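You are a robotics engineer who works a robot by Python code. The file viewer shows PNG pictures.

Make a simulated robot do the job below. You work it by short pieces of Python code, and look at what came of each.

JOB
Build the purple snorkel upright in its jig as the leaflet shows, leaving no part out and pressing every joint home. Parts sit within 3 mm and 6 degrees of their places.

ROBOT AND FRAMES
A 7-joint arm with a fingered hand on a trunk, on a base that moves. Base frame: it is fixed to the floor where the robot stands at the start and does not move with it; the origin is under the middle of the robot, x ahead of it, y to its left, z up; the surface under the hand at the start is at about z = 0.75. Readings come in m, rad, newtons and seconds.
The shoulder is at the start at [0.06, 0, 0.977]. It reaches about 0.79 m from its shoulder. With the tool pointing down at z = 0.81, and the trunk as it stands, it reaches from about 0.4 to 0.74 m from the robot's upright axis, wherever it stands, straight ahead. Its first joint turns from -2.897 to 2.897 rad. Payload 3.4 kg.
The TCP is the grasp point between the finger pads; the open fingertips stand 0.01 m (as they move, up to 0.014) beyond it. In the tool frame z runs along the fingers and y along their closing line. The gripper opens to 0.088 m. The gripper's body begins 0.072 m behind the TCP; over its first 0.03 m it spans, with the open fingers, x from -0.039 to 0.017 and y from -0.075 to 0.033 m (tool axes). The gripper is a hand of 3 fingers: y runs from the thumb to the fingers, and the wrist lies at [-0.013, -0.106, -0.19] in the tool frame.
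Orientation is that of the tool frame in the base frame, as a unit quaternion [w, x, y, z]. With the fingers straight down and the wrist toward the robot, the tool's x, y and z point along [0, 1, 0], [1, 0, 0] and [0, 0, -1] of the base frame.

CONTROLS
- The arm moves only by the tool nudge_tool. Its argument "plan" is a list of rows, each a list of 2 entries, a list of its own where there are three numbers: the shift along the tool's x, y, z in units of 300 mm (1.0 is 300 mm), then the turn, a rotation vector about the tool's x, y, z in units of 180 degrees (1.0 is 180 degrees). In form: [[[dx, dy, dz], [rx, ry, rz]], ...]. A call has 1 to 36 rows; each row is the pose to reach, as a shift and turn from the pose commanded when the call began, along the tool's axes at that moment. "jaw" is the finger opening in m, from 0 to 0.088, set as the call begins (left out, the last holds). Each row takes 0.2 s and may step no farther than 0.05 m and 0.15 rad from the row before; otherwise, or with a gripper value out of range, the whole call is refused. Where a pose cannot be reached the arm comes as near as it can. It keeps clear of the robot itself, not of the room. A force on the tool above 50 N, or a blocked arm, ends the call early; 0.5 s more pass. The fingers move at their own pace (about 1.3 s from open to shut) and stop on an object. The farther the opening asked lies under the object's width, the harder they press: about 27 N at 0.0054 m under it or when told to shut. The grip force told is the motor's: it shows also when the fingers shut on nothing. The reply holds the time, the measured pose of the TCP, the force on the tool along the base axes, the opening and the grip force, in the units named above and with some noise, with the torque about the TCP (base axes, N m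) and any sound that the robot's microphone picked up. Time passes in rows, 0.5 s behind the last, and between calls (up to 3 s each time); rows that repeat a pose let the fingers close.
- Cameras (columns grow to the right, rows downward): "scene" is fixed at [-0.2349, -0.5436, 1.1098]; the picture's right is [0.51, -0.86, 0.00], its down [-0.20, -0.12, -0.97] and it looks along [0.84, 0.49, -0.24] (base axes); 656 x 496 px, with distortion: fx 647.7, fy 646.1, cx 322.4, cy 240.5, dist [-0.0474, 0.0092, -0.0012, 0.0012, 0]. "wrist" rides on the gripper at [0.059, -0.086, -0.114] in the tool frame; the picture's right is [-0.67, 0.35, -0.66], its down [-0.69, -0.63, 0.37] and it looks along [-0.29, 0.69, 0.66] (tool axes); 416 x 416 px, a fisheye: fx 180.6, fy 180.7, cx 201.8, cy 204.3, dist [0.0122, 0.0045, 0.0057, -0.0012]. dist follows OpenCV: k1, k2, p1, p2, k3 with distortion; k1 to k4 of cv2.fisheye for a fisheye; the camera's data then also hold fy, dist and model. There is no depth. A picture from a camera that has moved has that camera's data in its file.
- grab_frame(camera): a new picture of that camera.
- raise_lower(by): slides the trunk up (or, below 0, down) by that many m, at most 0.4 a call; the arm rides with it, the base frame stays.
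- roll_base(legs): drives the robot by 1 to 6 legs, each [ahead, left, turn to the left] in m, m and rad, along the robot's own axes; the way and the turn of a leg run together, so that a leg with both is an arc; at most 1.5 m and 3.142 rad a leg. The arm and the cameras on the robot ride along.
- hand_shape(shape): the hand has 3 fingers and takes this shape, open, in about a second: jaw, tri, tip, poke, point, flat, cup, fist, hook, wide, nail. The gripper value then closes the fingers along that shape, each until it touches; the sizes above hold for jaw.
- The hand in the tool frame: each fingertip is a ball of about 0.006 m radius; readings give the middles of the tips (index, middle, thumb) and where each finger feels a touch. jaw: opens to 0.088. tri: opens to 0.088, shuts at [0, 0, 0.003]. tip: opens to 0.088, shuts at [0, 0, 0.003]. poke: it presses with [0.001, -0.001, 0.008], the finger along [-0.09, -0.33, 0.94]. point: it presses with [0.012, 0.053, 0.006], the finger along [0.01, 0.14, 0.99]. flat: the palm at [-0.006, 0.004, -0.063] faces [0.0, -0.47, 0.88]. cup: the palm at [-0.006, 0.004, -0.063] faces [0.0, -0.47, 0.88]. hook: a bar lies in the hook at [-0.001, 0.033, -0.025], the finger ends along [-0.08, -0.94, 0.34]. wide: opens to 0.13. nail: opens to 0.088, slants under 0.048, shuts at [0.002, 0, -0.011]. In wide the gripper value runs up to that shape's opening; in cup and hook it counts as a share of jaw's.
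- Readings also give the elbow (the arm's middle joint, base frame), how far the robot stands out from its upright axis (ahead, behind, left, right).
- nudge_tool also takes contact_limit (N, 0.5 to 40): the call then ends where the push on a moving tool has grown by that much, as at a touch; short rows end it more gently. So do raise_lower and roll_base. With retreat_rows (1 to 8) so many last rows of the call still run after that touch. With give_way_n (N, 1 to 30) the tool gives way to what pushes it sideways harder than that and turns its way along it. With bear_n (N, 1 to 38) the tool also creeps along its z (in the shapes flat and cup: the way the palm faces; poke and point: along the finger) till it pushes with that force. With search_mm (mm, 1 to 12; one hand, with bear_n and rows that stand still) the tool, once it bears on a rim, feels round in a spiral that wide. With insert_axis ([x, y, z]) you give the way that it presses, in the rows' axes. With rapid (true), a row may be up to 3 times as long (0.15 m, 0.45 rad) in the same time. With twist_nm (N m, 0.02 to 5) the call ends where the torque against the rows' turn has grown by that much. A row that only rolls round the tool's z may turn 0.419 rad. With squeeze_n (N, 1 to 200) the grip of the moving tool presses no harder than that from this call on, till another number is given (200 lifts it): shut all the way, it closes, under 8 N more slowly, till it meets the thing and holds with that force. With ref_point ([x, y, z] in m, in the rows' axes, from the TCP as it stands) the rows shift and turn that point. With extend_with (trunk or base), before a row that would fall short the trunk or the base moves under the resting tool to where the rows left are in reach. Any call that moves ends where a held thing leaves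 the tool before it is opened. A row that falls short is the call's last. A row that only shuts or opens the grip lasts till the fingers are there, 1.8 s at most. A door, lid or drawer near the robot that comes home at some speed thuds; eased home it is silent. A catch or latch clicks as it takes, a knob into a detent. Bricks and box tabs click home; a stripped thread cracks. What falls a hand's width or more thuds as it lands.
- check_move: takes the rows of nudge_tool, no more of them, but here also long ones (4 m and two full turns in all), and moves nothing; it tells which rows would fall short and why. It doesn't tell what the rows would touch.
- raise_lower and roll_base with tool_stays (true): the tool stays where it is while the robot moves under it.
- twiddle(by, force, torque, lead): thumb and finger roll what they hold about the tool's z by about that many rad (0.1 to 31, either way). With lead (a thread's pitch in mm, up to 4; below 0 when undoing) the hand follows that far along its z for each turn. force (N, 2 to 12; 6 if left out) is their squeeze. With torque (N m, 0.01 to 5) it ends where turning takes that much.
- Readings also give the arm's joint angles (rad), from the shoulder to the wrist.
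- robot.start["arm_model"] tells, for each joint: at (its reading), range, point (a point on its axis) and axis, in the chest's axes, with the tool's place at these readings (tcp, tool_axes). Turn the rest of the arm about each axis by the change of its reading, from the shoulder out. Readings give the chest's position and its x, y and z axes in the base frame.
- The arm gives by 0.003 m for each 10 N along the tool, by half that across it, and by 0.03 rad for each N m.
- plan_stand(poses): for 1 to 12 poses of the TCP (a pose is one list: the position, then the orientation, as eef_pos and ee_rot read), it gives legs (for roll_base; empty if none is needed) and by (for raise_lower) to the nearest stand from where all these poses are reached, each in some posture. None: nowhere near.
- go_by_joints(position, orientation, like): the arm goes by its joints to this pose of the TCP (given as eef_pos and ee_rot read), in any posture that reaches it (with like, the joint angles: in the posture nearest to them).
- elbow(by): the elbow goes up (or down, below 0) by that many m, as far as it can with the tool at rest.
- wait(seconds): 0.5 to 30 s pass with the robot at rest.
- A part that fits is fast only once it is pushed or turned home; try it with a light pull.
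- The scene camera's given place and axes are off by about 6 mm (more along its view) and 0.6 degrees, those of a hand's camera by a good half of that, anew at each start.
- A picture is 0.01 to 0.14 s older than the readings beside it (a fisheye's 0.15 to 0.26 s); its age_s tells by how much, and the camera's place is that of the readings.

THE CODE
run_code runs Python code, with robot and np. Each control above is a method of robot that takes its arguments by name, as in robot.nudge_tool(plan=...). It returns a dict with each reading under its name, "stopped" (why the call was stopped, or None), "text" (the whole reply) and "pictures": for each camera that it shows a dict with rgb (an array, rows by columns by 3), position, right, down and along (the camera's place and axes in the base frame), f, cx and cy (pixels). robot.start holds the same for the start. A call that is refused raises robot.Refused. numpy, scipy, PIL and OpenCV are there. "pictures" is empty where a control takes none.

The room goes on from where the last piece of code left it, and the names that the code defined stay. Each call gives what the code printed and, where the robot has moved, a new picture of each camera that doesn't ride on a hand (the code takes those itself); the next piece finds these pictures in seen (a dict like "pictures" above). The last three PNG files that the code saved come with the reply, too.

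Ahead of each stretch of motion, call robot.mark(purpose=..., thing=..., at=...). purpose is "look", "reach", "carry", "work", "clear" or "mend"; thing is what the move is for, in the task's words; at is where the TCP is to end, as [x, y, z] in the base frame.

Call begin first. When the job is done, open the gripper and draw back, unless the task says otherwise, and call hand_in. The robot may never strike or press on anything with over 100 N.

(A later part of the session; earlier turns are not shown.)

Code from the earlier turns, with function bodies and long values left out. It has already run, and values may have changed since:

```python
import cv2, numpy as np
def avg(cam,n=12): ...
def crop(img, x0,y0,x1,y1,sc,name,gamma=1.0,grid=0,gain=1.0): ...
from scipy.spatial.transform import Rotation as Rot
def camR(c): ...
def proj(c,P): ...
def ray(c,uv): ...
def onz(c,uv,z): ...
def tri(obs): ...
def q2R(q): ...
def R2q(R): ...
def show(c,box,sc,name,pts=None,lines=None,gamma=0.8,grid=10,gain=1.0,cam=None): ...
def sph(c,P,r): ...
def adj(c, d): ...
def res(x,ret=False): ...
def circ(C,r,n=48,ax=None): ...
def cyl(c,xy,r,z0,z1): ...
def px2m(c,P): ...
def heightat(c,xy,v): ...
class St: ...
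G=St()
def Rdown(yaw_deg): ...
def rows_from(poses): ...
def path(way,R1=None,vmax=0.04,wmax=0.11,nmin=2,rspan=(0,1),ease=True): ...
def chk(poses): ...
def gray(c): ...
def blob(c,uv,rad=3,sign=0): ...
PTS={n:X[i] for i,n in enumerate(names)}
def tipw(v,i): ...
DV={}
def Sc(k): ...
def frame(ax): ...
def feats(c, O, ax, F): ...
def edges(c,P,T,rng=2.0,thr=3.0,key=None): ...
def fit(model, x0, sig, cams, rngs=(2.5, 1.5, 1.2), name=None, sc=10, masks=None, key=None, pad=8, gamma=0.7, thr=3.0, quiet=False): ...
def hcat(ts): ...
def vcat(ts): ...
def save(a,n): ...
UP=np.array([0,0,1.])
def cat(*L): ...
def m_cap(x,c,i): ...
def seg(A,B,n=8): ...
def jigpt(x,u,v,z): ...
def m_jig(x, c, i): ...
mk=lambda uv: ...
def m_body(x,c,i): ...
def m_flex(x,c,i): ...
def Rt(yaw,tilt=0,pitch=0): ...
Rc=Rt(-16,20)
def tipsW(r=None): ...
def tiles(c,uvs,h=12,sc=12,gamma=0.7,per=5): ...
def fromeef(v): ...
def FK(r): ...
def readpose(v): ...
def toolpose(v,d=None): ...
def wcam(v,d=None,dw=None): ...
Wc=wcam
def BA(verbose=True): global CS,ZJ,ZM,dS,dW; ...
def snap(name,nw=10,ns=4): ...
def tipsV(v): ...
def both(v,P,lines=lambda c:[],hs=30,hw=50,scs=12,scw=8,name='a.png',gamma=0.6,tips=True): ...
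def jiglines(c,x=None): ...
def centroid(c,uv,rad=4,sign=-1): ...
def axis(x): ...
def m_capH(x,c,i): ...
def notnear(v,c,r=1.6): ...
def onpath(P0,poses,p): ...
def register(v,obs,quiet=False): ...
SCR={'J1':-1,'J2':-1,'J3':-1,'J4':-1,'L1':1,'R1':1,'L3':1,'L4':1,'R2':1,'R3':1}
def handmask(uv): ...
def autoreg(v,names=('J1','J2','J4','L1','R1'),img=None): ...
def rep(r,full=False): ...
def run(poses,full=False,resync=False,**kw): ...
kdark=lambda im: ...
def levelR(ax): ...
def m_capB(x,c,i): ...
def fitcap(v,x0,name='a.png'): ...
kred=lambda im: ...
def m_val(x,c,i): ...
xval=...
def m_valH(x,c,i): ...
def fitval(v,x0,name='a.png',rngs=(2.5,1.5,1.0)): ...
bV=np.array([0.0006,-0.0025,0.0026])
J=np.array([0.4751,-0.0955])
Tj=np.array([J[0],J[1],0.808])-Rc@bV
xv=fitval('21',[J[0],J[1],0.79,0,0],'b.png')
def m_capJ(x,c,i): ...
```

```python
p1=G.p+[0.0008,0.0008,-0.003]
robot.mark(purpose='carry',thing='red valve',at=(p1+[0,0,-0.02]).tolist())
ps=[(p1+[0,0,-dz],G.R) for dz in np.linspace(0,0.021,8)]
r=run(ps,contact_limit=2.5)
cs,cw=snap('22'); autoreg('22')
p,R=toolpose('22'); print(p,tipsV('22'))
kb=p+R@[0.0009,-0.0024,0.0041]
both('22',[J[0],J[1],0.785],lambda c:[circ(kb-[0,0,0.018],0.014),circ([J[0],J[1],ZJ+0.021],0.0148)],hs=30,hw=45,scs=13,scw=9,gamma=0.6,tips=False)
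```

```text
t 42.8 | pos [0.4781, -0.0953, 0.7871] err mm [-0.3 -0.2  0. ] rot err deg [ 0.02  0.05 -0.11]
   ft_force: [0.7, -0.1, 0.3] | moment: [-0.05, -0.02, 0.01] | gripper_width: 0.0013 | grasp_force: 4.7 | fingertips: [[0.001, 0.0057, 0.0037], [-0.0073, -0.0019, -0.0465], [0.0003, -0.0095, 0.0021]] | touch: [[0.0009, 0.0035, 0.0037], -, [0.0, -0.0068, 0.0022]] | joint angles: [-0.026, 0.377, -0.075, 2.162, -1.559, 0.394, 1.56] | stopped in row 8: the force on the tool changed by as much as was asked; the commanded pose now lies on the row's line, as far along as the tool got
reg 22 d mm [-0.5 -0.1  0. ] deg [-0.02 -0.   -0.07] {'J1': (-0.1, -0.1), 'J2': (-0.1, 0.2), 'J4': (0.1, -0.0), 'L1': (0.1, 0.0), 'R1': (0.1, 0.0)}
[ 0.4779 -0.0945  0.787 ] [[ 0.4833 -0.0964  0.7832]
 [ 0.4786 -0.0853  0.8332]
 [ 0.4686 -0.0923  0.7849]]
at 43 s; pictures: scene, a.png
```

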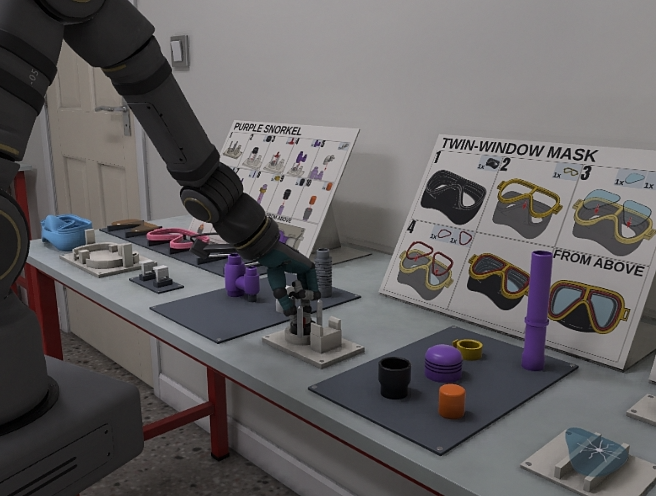

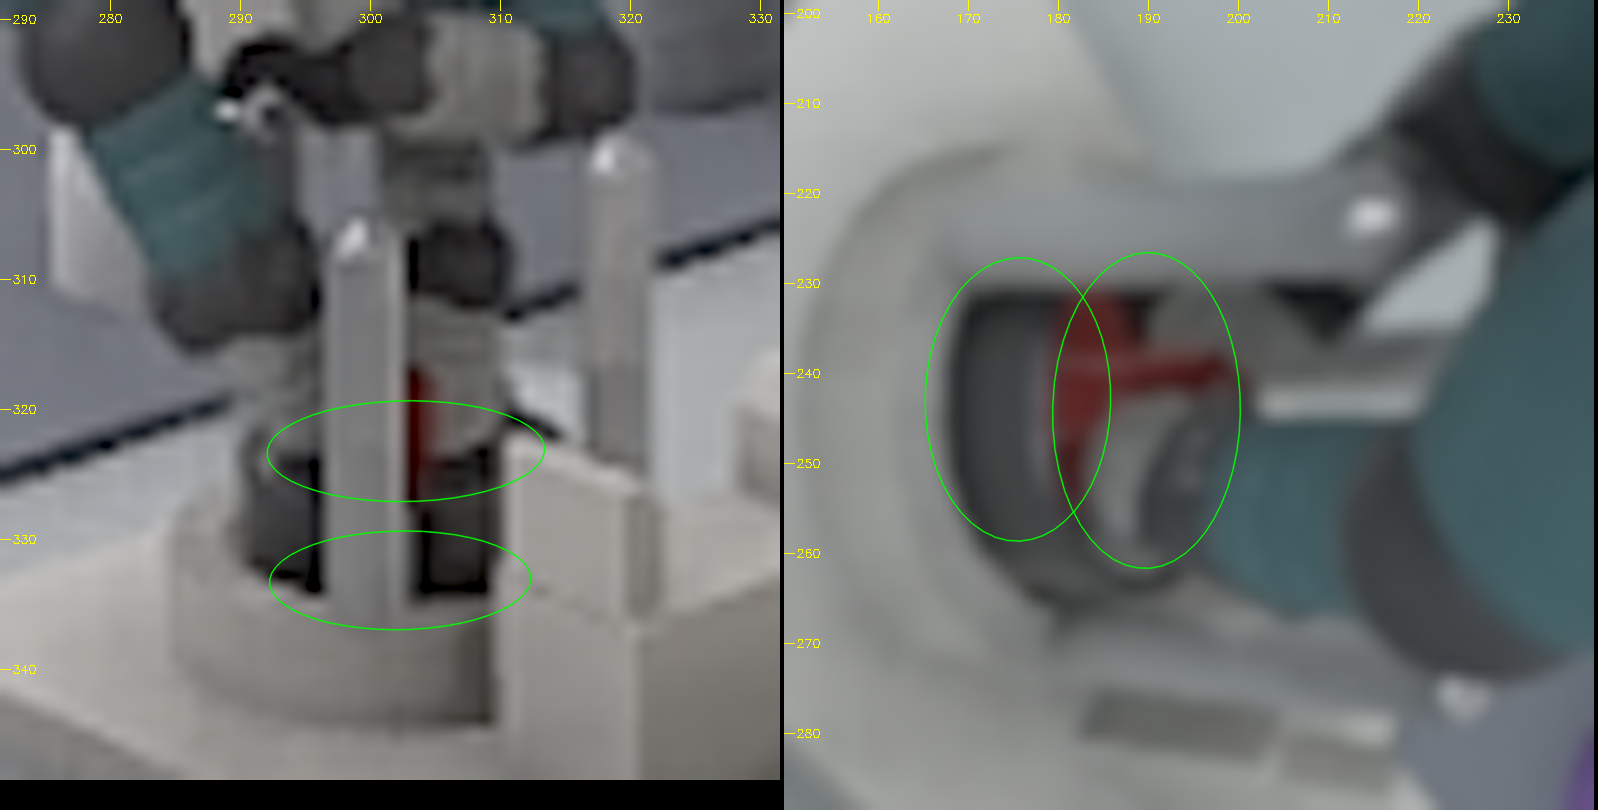

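```python
p0_=G.p.copy()
robot.mark(purpose='clear',thing='red valve',at=(p0_+[0,0,0.05]).tolist())
ps=[(p0_+[0,0,dz],G.R) for dz in (0.0003,0.001,0.005,0.016,0.032,0.045,0.05)]
r=run(ps,jaw=0.0095)
cs,cw=snap('23'); autoreg('23')
both('23',[J[0],J[1],0.78],lambda c:[circ([J[0],J[1],ZJ+0.021],0.0148)],hs=25,hw=30,scs=16,scw=13,gamma=0.6,tips=False)
```

```text
t 45.6 | pos [0.4782, -0.0942, 0.8379] err mm [-0.2  0.9  0.8] rot err deg [ 0.02  0.05 -0.11]
   ft_force: [-0.5, 1.1, -0.4] | moment: [-0.03, 0.0, 0.0] | gripper_width: 0.011 | grasp_force: 0.1 | fingertips: [[-0.0003, 0.0106, 0.0027], [-0.0066, -0.0036, -0.0391], [0.0002, -0.0124, 0.0013]] | joint angles: [0.024, 0.236, -0.021, 2.149, -1.232, 0.44, 1.19]
reg 23 d mm [ 0.9 -0.   0.3] deg [ 0.02 -0.    0.12] {'J1': (0.1, -0.1), 'J2': (-1.2, -0.5), 'J4': (0.1, 0.0), 'L1': (-0.1, 0.1), 'R1': (0.3, 0.1)}
at 46 s; pictures: scene, a.png
```

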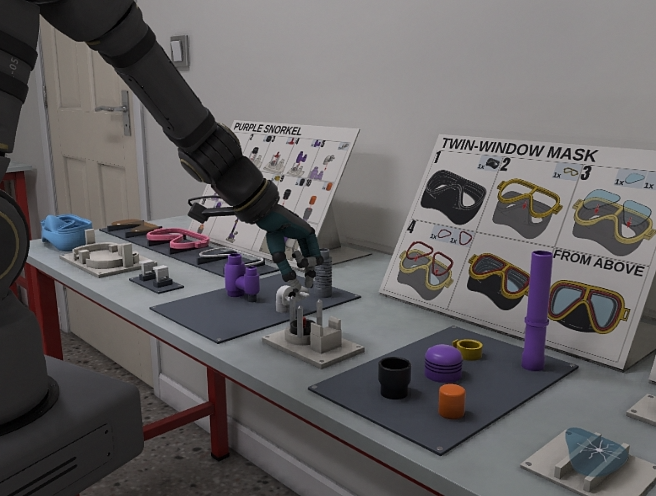

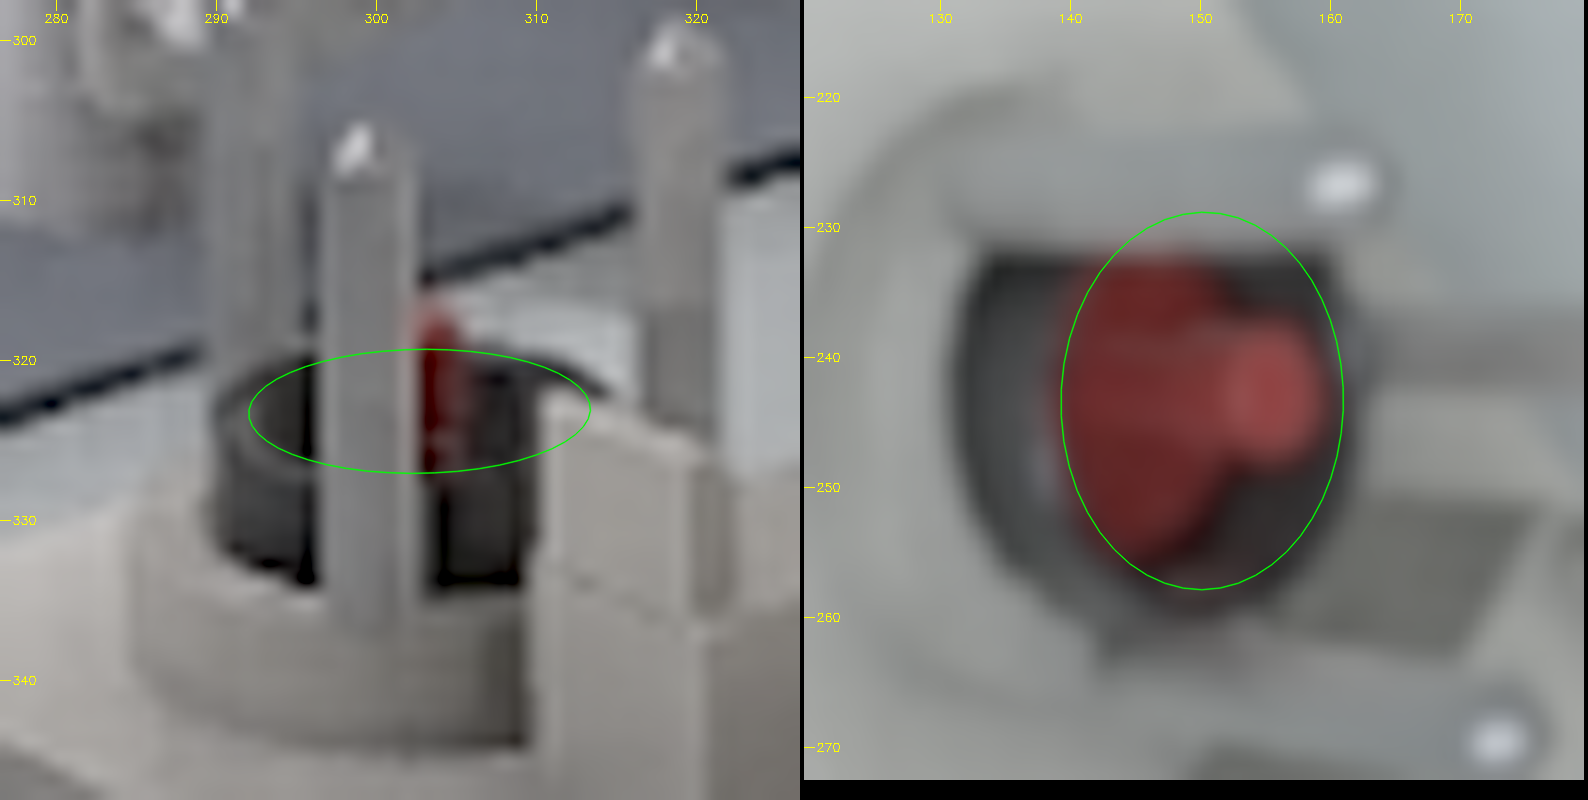

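```python
print(tri([(Sc('23'),(302.6,317.6)),(Wc('23'),(155.2,242.7))]))
x=fit(lambda x,c,i:feats(c,np.array([0.4749,-0.095,x[0]]),UP,[('far',0.014,0,50)]),[0.767],[.003],[Wc('23')],masks=[lambda uv:abs(uv[:,1]-242.7)>7],key=kred,sc=12)
cw=Wc('1'); xc0=PTS['capt']
a=show(cw,(80,120,112,154),22,None,None,[circ([xc0[0],xc0[1],ZM+h],0.0145) for h in (0.007,)],gamma=0.45,gain=1.6,grid=5)
cw=Wc('15')
b=show(cw,(145,238,185,280),18,None,None,[circ([0.4749,-0.095,ZJ+h],0.0145) for h in (0.007,)],gamma=0.7,gain=2.6,grid=5)
save(hcat([a,b]),'a.png')
kpur=lambda im:(im[...,0]+im[...,2])/2-im[...,1]
def m_body(x,c,i):
    O=np.array([x[0],x[1],ZM]); B=O+[x[3]*np.cos(x[2]),x[3]*np.sin(x[2]),0]
    F=[('side',x[4],x[5]-.011,x[5]-.002,4),('far',x[4],x[5]),('side',x[6],0.018,0.048)]
    F2=[('side',x[7],x[8]-.010,x[8]-.002,4),('far',x[7],x[8]),('side',x[9],0.02,0.04)]
    if i in(0,3,4): F+=[('near',x[10],0,50),('side',x[10],0.002,0.006,3)]
    return cat(feats(c,O,UP,F),feats(c,B,UP,F2))
cams=[Sc('0'),Wc('1'),Wc('2'),Wc('16'),Wc('18')]
xb=fit(m_body,[0.587,0.1116,np.radians(-106),0.046,0.0105,0.0703,0.017,0.0087,0.058,0.012,0.014],[.002,.002,.05,.002,.002,.002,.002,.002,.002,.002,.002],cams[:4],sc=6,pad=5,key=kpur,thr=4,name='b.png',rngs=(2,1.5,1.2)); print(np.degrees(xb[2]))
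def bodylines(c,O,ang,ax=UP):
    B=O+0.046*np.array([np.cos(ang),np.sin(ang),0])
    return [circ(O+[0,0,z],r) for r,z in [(0.014,0),(0.014,0.009),(0.017,0.013),(0.017,0.052),(0.014,0.056),(0.0105,0.0703)]]+[circ(B+[0,0,z],r) for r,z in[(0.008,0.012),(0.012,0.016),(0.012,0.045),(0.0087,0.058)]]
O=np.array([xb[0],xb[1],ZM])
save(hcat([show(Wc('18'),(140,75,240,175),8,None,None,bodylines(None,O,xb[2]),grid=5),show(Sc('0'),(215,245,270,305),13,None,None,bodylines(None,O,xb[2]),grid=5)]),'c.png')
```

```text
(array([ 0.4758, -0.0947,  0.7876]), [array([-0.1,  0.1]), array([ 0.3, -0.1])])
x [0.7681] 
  sd mm [0.76]
x [ 0.5871  0.1113 -1.8544  0.0455  0.0114  0.0693  0.0179  0.0091  0.0574  0.0123  0.0139] 
  sd mm [0.07 0.12 3.06 0.23 0.14 0.18 0.08 0.17 0.23 0.14 0.38]
-106.24899781029232
at 46 s; pictures: a.png, b.png, c.png
```

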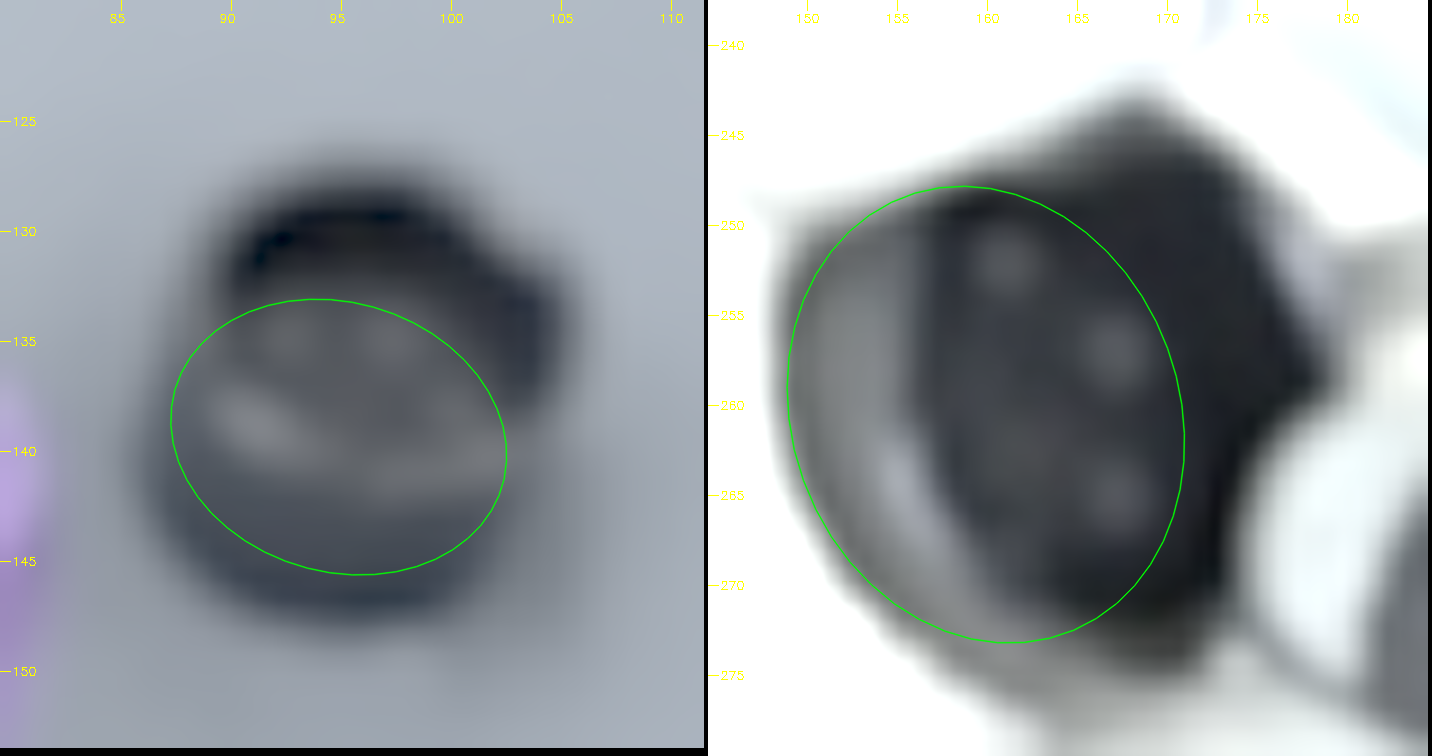

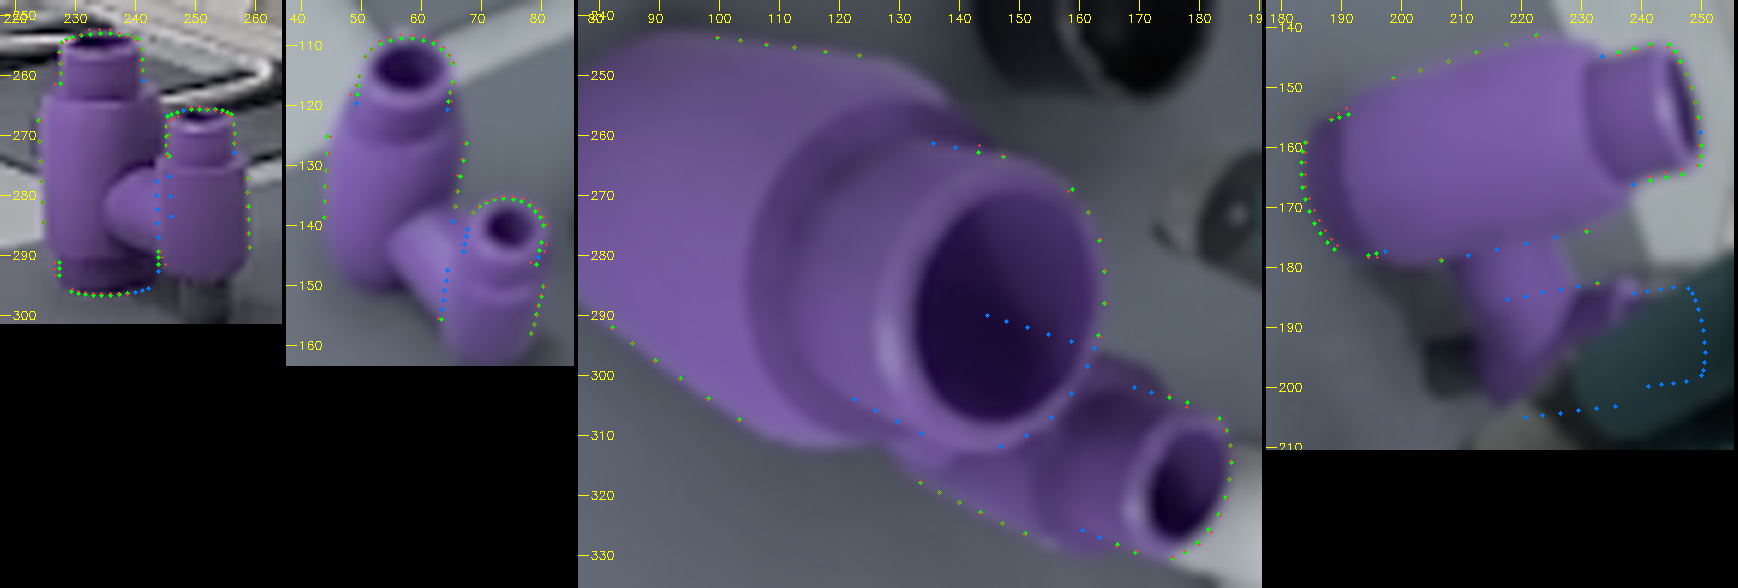

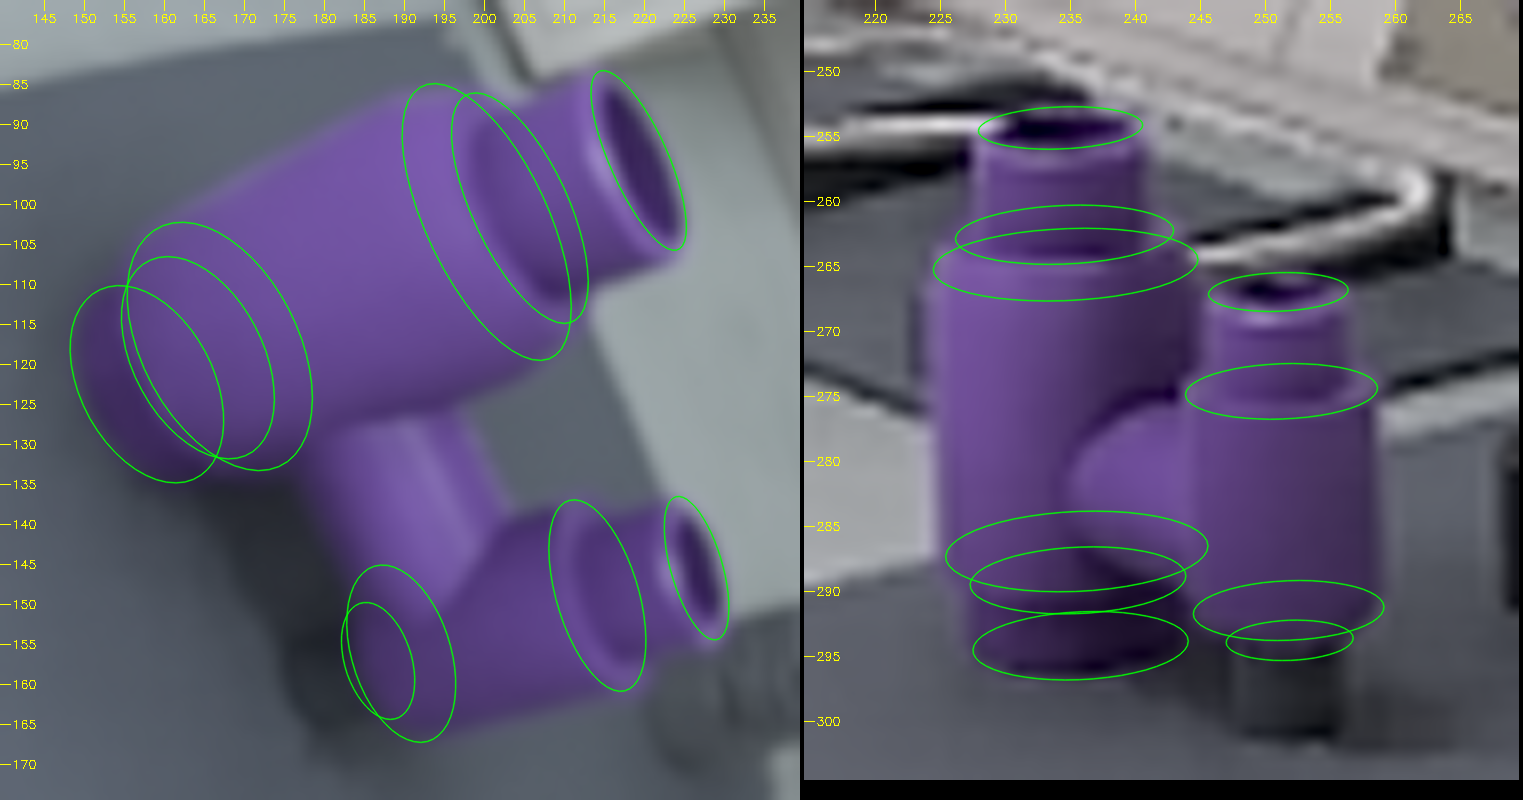

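```python
Rv=Rt(-16.1,0)
bJ=np.array([-0.0015,-0.0005,0.003])
Bb=np.array([xb[0],xb[1],ZM+0.0635]); Tb=Bb-Rv@bJ
robot.mark(purpose='reach',thing='purple body',at=Tb.tolist())
r=run(path([G.p+[0.02,0.04,0.045],Tb+[0,0,0.10]],Rv),jaw=0.088)
r=robot.hand_shape(shape='jaw'); rep(r)
r=robot.raise_lower(by=-0.07); G.p=G.p+[0,0,-0.07]; rep(r,True)
cs,cw=snap('24')
show(cw,(0,0,416,416),3,'c.png',gamma=0.7,grid=20)
both('24',Bb,lambda c:bodylines(c,np.array([xb[0],xb[1],ZM]),xb[2]),hs=45,hw=65,scs=9,scw=6,gamma=0.7)
```

```text
t 47.9 | pos [0.5867, 0.116, 0.9212] err mm [-1.3  3.4  0.3] rot err deg [-0.07  0.09 -0.32]
   ft_force: [-0.2, -0.3, -1.3] | moment: [0.02, 0.02, 0.0] | gripper_width: 0.0752 | grasp_force: 0.1 | fingertips: [[0.0005, 0.0492, 0.0028], [-0.0072, -0.0034, -0.0399], [-0.0005, -0.0498, 0.0006]] | joint angles: [-0.141, 0.447, 0.209, 1.522, -0.677, 0.733, 1.002]
t 48.8 | pos [0.5867, 0.1156, 0.9211] err mm [-1.3  3.   0.2] rot err deg [-0.09 -0.07 -0.32]
   ft_force: [0.8, 0.4, -1.5] | moment: [-0.01, 0.01, 0.01] | gripper_width: 0.0765 | grasp_force: 0.0 | fingertips: [[0.005, 0.0497, 0.0019], [-0.0091, 0.0429, 0.0019], [-0.0005, -0.0498, 0.0006]] | joint angles: [-0.14, 0.447, 0.209, 1.524, -0.677, 0.73, 1.002]
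t: 50.3
eef_pos: [0.5868, 0.1147, 0.852]
ee_rot: [0.001, 0.801, 0.599, 0.0]
ft_force: [-0.3, -0.3, -0.1]
moment: [0.01, 0.0, 0.02]
gripper_width: 0.0795
grasp_force: 0.1
shape: jaw
fingertips: [[0.005, 0.0497, 0.0019], [-0.0091, 0.0495, 0.0035], [-0.0005, -0.0498, 0.0006]]
joint angles: [-0.12, 0.447, 0.236, 1.524, -0.691, 0.737, 1.011]
elbow: [0.2035, 0.0248, 1.1293]
trunk travel left (down, up): [-0.381, 0.209]
robot x, y, heading: [-0.0003, 0.0029, 0.004]
stands out: [0.648, 0.245, 0.241, 0.237]
chest position: [0.0011, 0.0014, 0.9072]
chest axes: [[1.0, 0.0, 0.0001], [0.0, 1.0, -0.0007], [-0.0001, 0.0007, 1.0]]
at 52 s; pictures: scene, c.png, a.png
```

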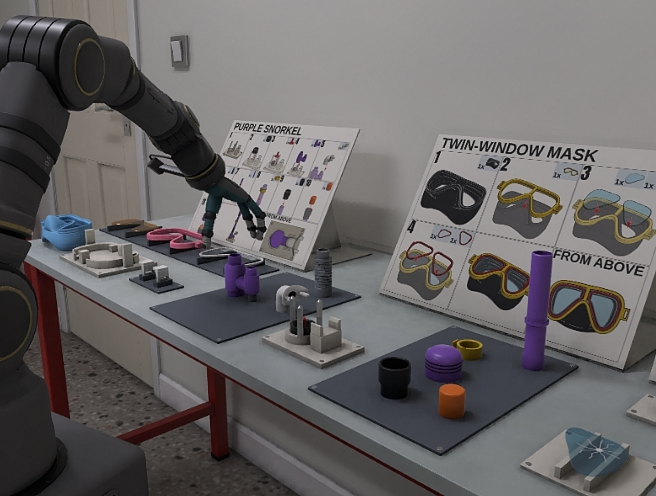

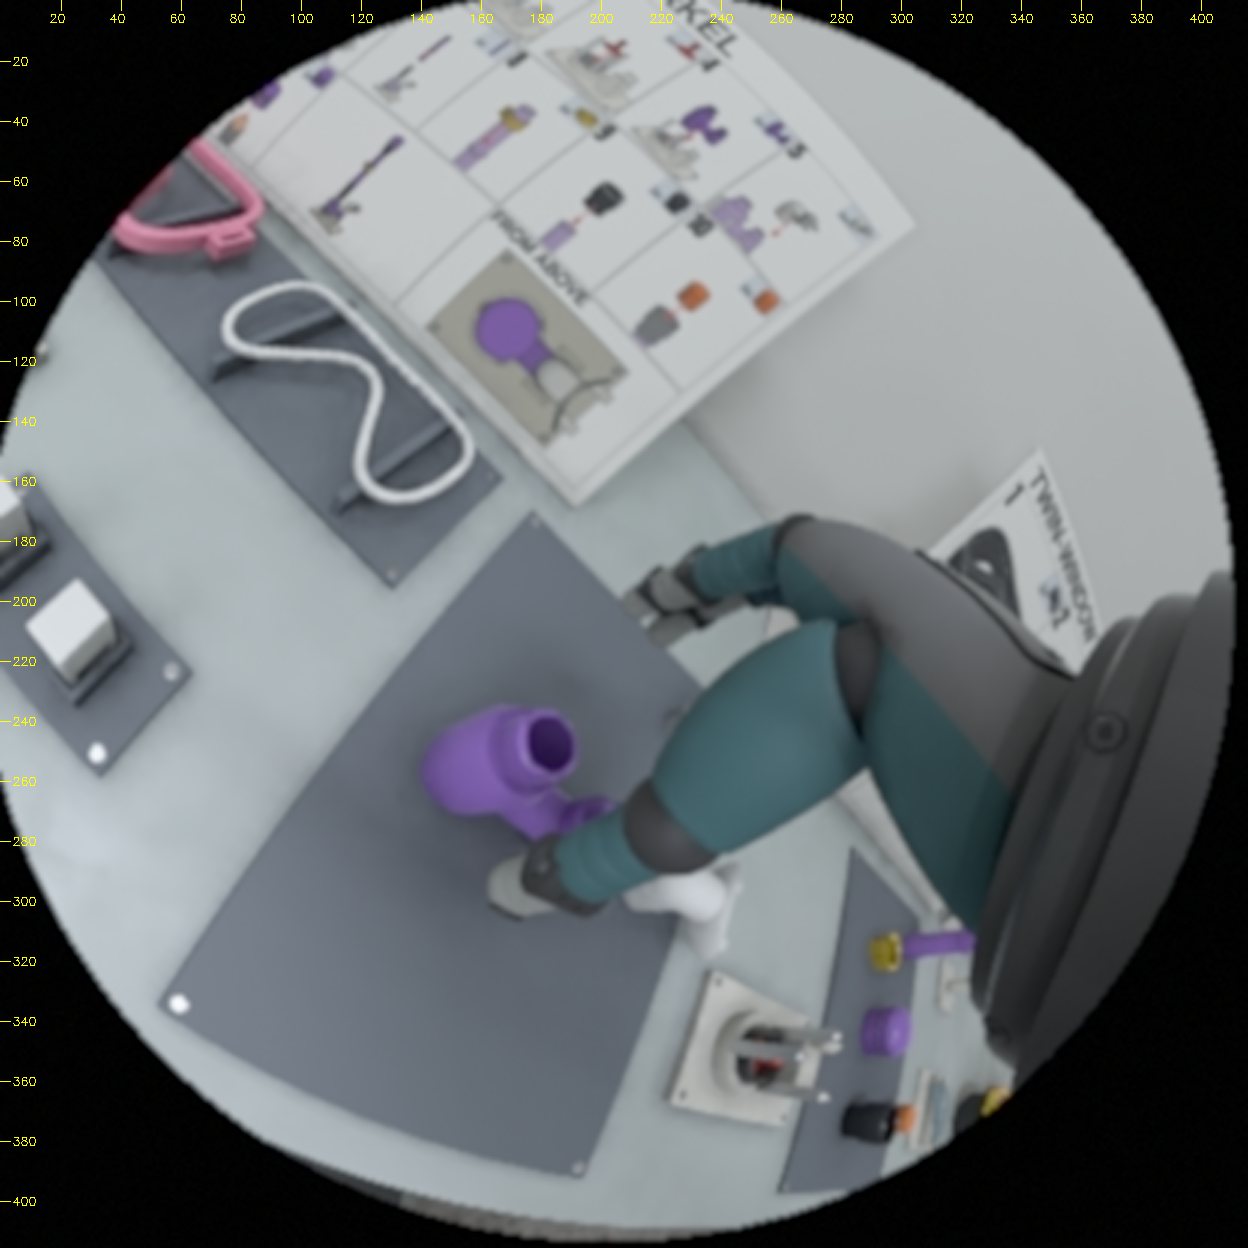

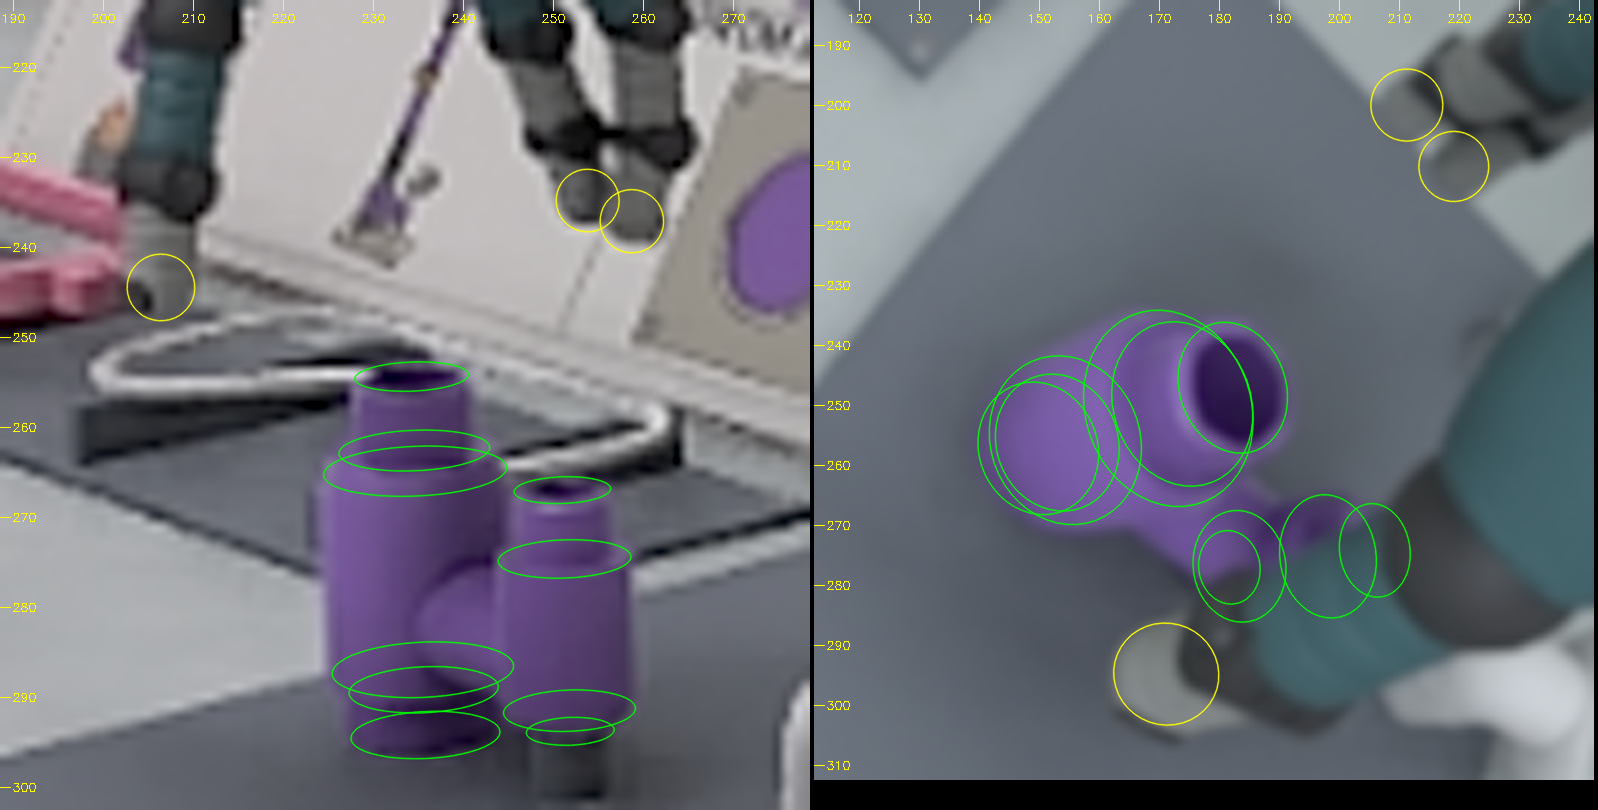

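```python
autoreg('24',names=('J1','J4','J2','L1','L2','L3','R1'))
p,R=toolpose('24'); print(p,G.p,np.degrees(Rot.from_matrix(R@G.R.T).as_rotvec()))
d=Tb-p
robot.mark(purpose='reach',thing='purple body',at=Tb.tolist())
r=run(path([G.p+d*[1,1,0.4],G.p+d],vmax=0.009),jaw=0.036)
cs,cw=snap('25'); autoreg('25',names=('J1','J4','J2','L1','L2','L3','R1'))
both('25',Bb,lambda c:bodylines(c,np.array([xb[0],xb[1],ZM]),xb[2])[4:6],hs=30,hw=45,scs=13,scw=9,gamma=0.7)
p,R=toolpose('25'); print(p,G.p,R.T@(Bb-p))
```

```text
reg 24 d mm [ -1.7   0.5 -13.7] deg [ 0.18 -0.07  0.76] {'L1': (-0.1, -3.3), 'L2': (-0.1, 0.4)}
[0.5842 0.1151 0.8374] [0.588  0.1126 0.8509] [ 0.0533 -0.0697  0.4786]
t 52.9 | pos [0.5895, 0.1122, 0.8351] err mm [-2.2  2.2  0.7] rot err deg [-0.09 -0.07 -0.32]
   ft_force: [0.2, -0.7, -1.1] | moment: [0.01, -0.03, 0.0] | gripper_width: 0.0364 | grasp_force: 0.0 | fingertips: [[0.0043, 0.0222, 0.0028], [-0.0091, 0.0257, 0.0028], [-0.0002, -0.0226, 0.0017]] | joint angles: [-0.126, 0.475, 0.218, 1.536, -0.712, 0.698, 1.033]
reg 25 d mm [ 5.4  0.5 -9.1] deg [ 0.06 -0.13  0.02] {'L1': (-0.1, -0.1)}
[0.5953 0.1125 0.8263] [0.5917 0.11   0.8344] [-0.0035 -0.0076  0.0083]
at 53 s; pictures: scene, a.png
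```

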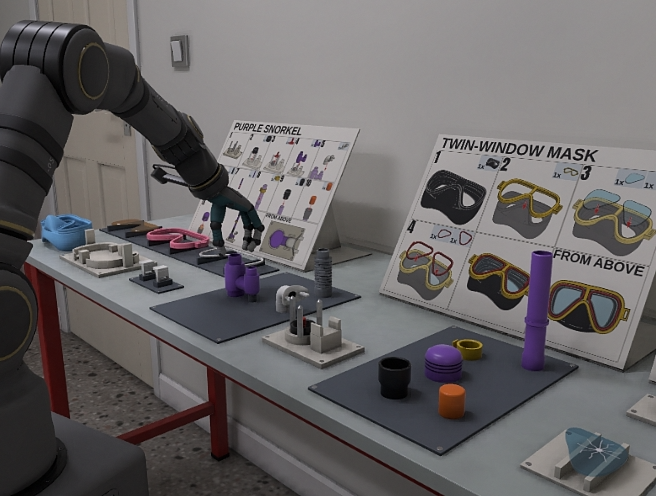

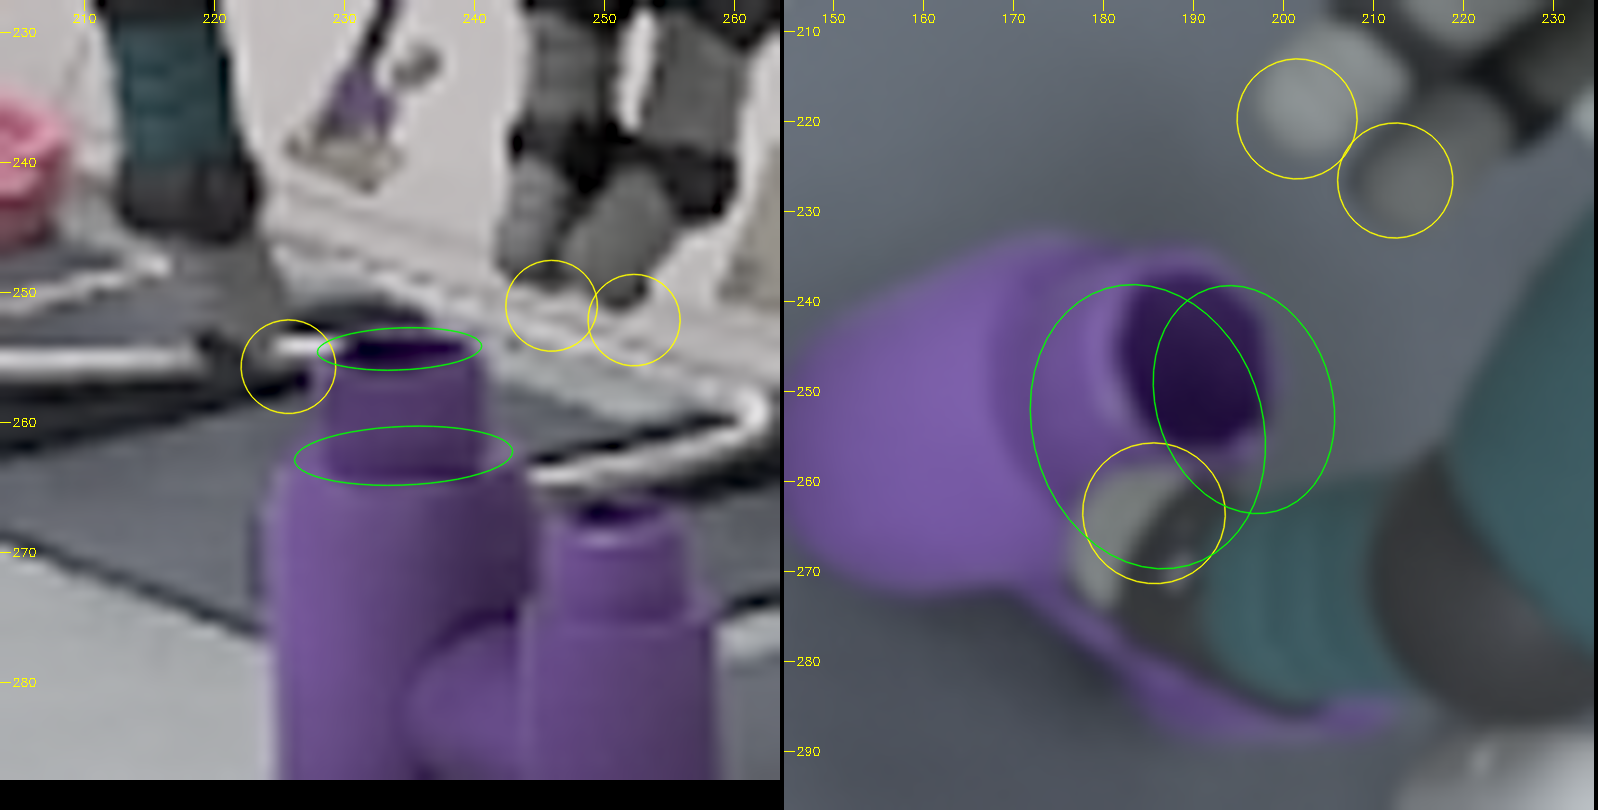

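```python
DV.pop('24');DV.pop('25')
T=[]
for v in('24','25'):
    cw=Wc(v); g={n:proj(cw,PTS[n])[0] for n in ['J1','J4','J2','L1','L2','L3','R1']}
    print(g); T.append(tiles(cw,g,h=9,sc=11,per=7))
save(vcat(T),'b.png')
print({n:PTS[n] for n in g})
both('25',Bb,lambda c:bodylines(c,np.array([xb[0],xb[1],ZM]),xb[2])[4:6],hs=30,hw=45,scs=13,scw=9,gamma=0.7)
```

```text
{'J1': array([226.5005, 364.0432]), 'J4': array([238.738 , 326.3342]), 'J2': array([260.2435, 371.8333]), 'L1': array([191.6906, 388.184 ]), 'L2': array([ 59.5408, 333.5124]), 'L3': array([177.5601, 173.5746]), 'R1': array([261.0962, 394.8597])}
{'J1': array([232.9839, 368.7761]), 'J4': array([245.2664, 329.2668]), 'J2': array([266.4331, 375.2858]), 'L1': array([197.3228, 395.1153]), 'L2': array([ 55.6219, 340.9847]), 'L3': array([181.2192, 169.8482]), 'R1': array([266.9744, 398.6259])}
{'J1': array([ 0.4535, -0.0499,  0.759 ]), 'J4': array([ 0.5191, -0.0688,  0.759 ]), 'J2': array([ 0.4221, -0.1576,  0.7589]), 'L1': array([0.418 , 0.0095, 0.7545]), 'L2': array([0.4693, 0.1854, 0.7544]), 'L3': array([0.7353, 0.1093, 0.7544]), 'R1': array([ 0.3621, -0.1828,  0.7546])}
at 53 s; pictures: b.png, a.png
```

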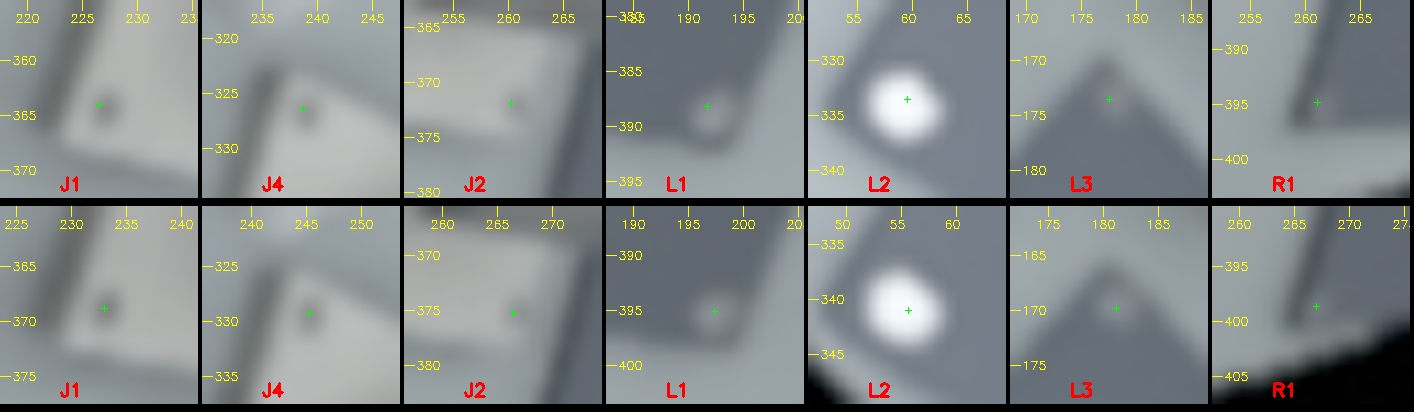

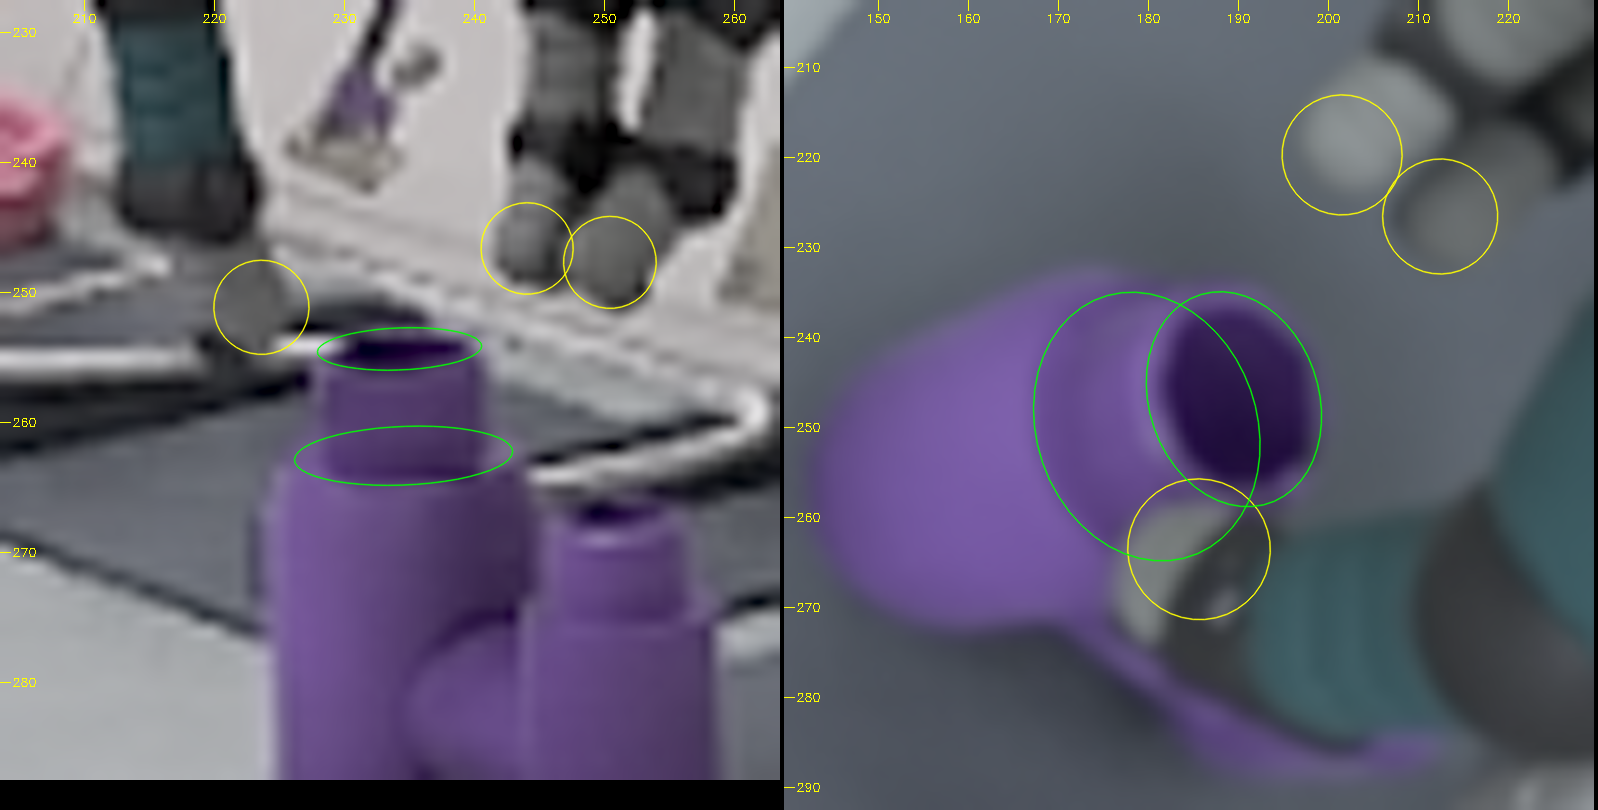

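```python
from scipy.ndimage import gaussian_filter
def autoreg(v,names=('J1','J2','J3','J4','L1','L2','L3','L4','R1','R2','R3'),img=None,quiet=False,skip=()):
    DV.pop(v,None); c=wcam(v); obs={}; g=gray(c)
    for n in names:
        if n in skip: continue
        u=proj(c,PTS[n])[0]
        if np.hypot(*(u-[202,204]))>200 or not handmask(u): continue
        rr=np.linalg.norm(proj(c,circ(PTS[n],0.003))-u,axis=1); s=max(1.1,rr.mean()/1.6)
        if rr.min()<0.6: continue
        x0,y0=np.round(u).astype(int); h=14
        if min(x0,y0)<h or max(x0,y0)>415-h: continue
        w=cv2.resize(g[y0-h:y0+h+1,x0-h:x0+h+1],None,fx=5,fy=5,interpolation=cv2.INTER_CUBIC)*SCR[n]
        a=gaussian_filter(w,5*s,order=(0,2));b=gaussian_filter(w,5*s,order=(2,0));d=gaussian_filter(w,5*s,order=(1,1))
        lam=-((a+b)/2+np.sqrt(((a-b)/2)**2+d*d))*(5*s)**2
        det=np.where(lam>0,np.sqrt(np.maximum(a*b-d*d,0)),0)*(5*s)**2
        ys,xs=np.mgrid[:w.shape[0],:w.shape[1]]; X=(xs+.5)/5-.5+x0-h; Y=(ys+.5)/5-.5+y0-h; D=np.hypot(X-u[0],Y-u[1])
        det[D>3.5]=0; k=np.unravel_index(det.argmax(),det.shape)
        if det[k]<1.2 or D[k]>3.2: continue
        m=(np.hypot(X-X[k],Y-Y[k])<s)*np.clip(det-0.7*det[k],0,None)
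        obs[n]=((m*X).sum()/m.sum(),(m*Y).sum()/m.sum())
    while len(obs)>=2:
        register(v,obs,True); e={n:np.linalg.norm(proj(wcam(v),PTS[n])[0]-obs[n]) for n in obs}; n=max(e,key=e.get)
        if e[n]<0.9: break
        obs.pop(n)
    if len(obs)<2 or np.abs(DV[v][:3]).max()>0.004: DV.pop(v,None); print('reg',v,'FAILED',list(obs))
    elif not quiet: register(v,obs)
    if img and obs: save(tiles(wcam(v),obs,h=8,sc=12,per=6),img)
    return obs
for v in('23','24','25'): autoreg(v)
p,R=toolpose('25'); d=Tb-p; print(p,d)
assert np.abs(d-[0,0,-0.014]).max()<0.004
robot.mark(purpose='reach',thing='purple body',at=Tb.tolist())
r=run(path([G.p+d*[1,1,0.45],G.p+d],vmax=0.006))
cs,cw=snap('26'); autoreg('26')
both('26',Bb,lambda c:bodylines(c,np.array([xb[0],xb[1],ZM]),xb[2])[4:6],hs=30,hw=45,scs=13,scw=9,gamma=0.7)
p,R=toolpose('26'); print(p,G.p,R.T@(Bb-p))
```

```text
reg 23 d mm [0.7 0.2 0.9] deg [-0.04  0.02  0.06] {'J1': (-0.1, -0.2), 'J2': (-0.2, 0.2), 'J4': (0.1, -0.1), 'L1': (0.1, 0.1), 'R1': (0.4, -0.0)}
reg 24 d mm [ 0.4 -0.2 -1.1] deg [ 0.06 -0.04  0.03] {'J1': (-0.3, 0.1), 'J2': (-0.0, 0.2), 'J3': (-0.0, -0.4), 'L1': (0.1, 0.0), 'L2': (0.1, -0.0)}
reg 25 d mm [ 0.2 -0.2  0.1] deg [ 0.14 -0.02  0.  ] {'J1': (-0.2, 0.1), 'J2': (-0.2, 0.3), 'J3': (0.0, -0.7), 'J4': (-0.1, -0.3), 'L1': (0.3, 0.2), 'L3': (0.1, 0.0)}
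[0.5902 0.1118 0.8355] [-0.0022  0.0007 -0.0145]
t 54.4 | pos [0.5891, 0.1136, 0.8212] err mm [-0.4  2.8  1.3] rot err deg [-0.09 -0.07 -0.32]
   ft_force: [0.3, -0.5, -0.3] | moment: [-0.01, -0.01, -0.01] | gripper_width: 0.0367 | grasp_force: 0.1 | fingertips: [[0.005, 0.0243, 0.0032], [-0.0088, 0.0241, 0.0028], [0.0002, -0.0249, 0.0025]] | joint angles: [-0.143, 0.489, 0.199, 1.562, -0.74, 0.665, 1.075]
reg 26 d mm [ 0.6 -1.1  0.8] deg [ 0.09 -0.04 -0.  ] {'J1': (-0.3, 0.1), 'J2': (-0.1, 0.2), 'J3': (-0.0, -0.4), 'J4': (-0.0, -0.3), 'L1': (0.3, 0.2), 'L3': (0.2, 0.0)}
[0.5888 0.1128 0.8211] [0.5895 0.1108 0.8199] [-0.002  -0.0012  0.0032]
at 54 s; pictures: scene, a.png
```

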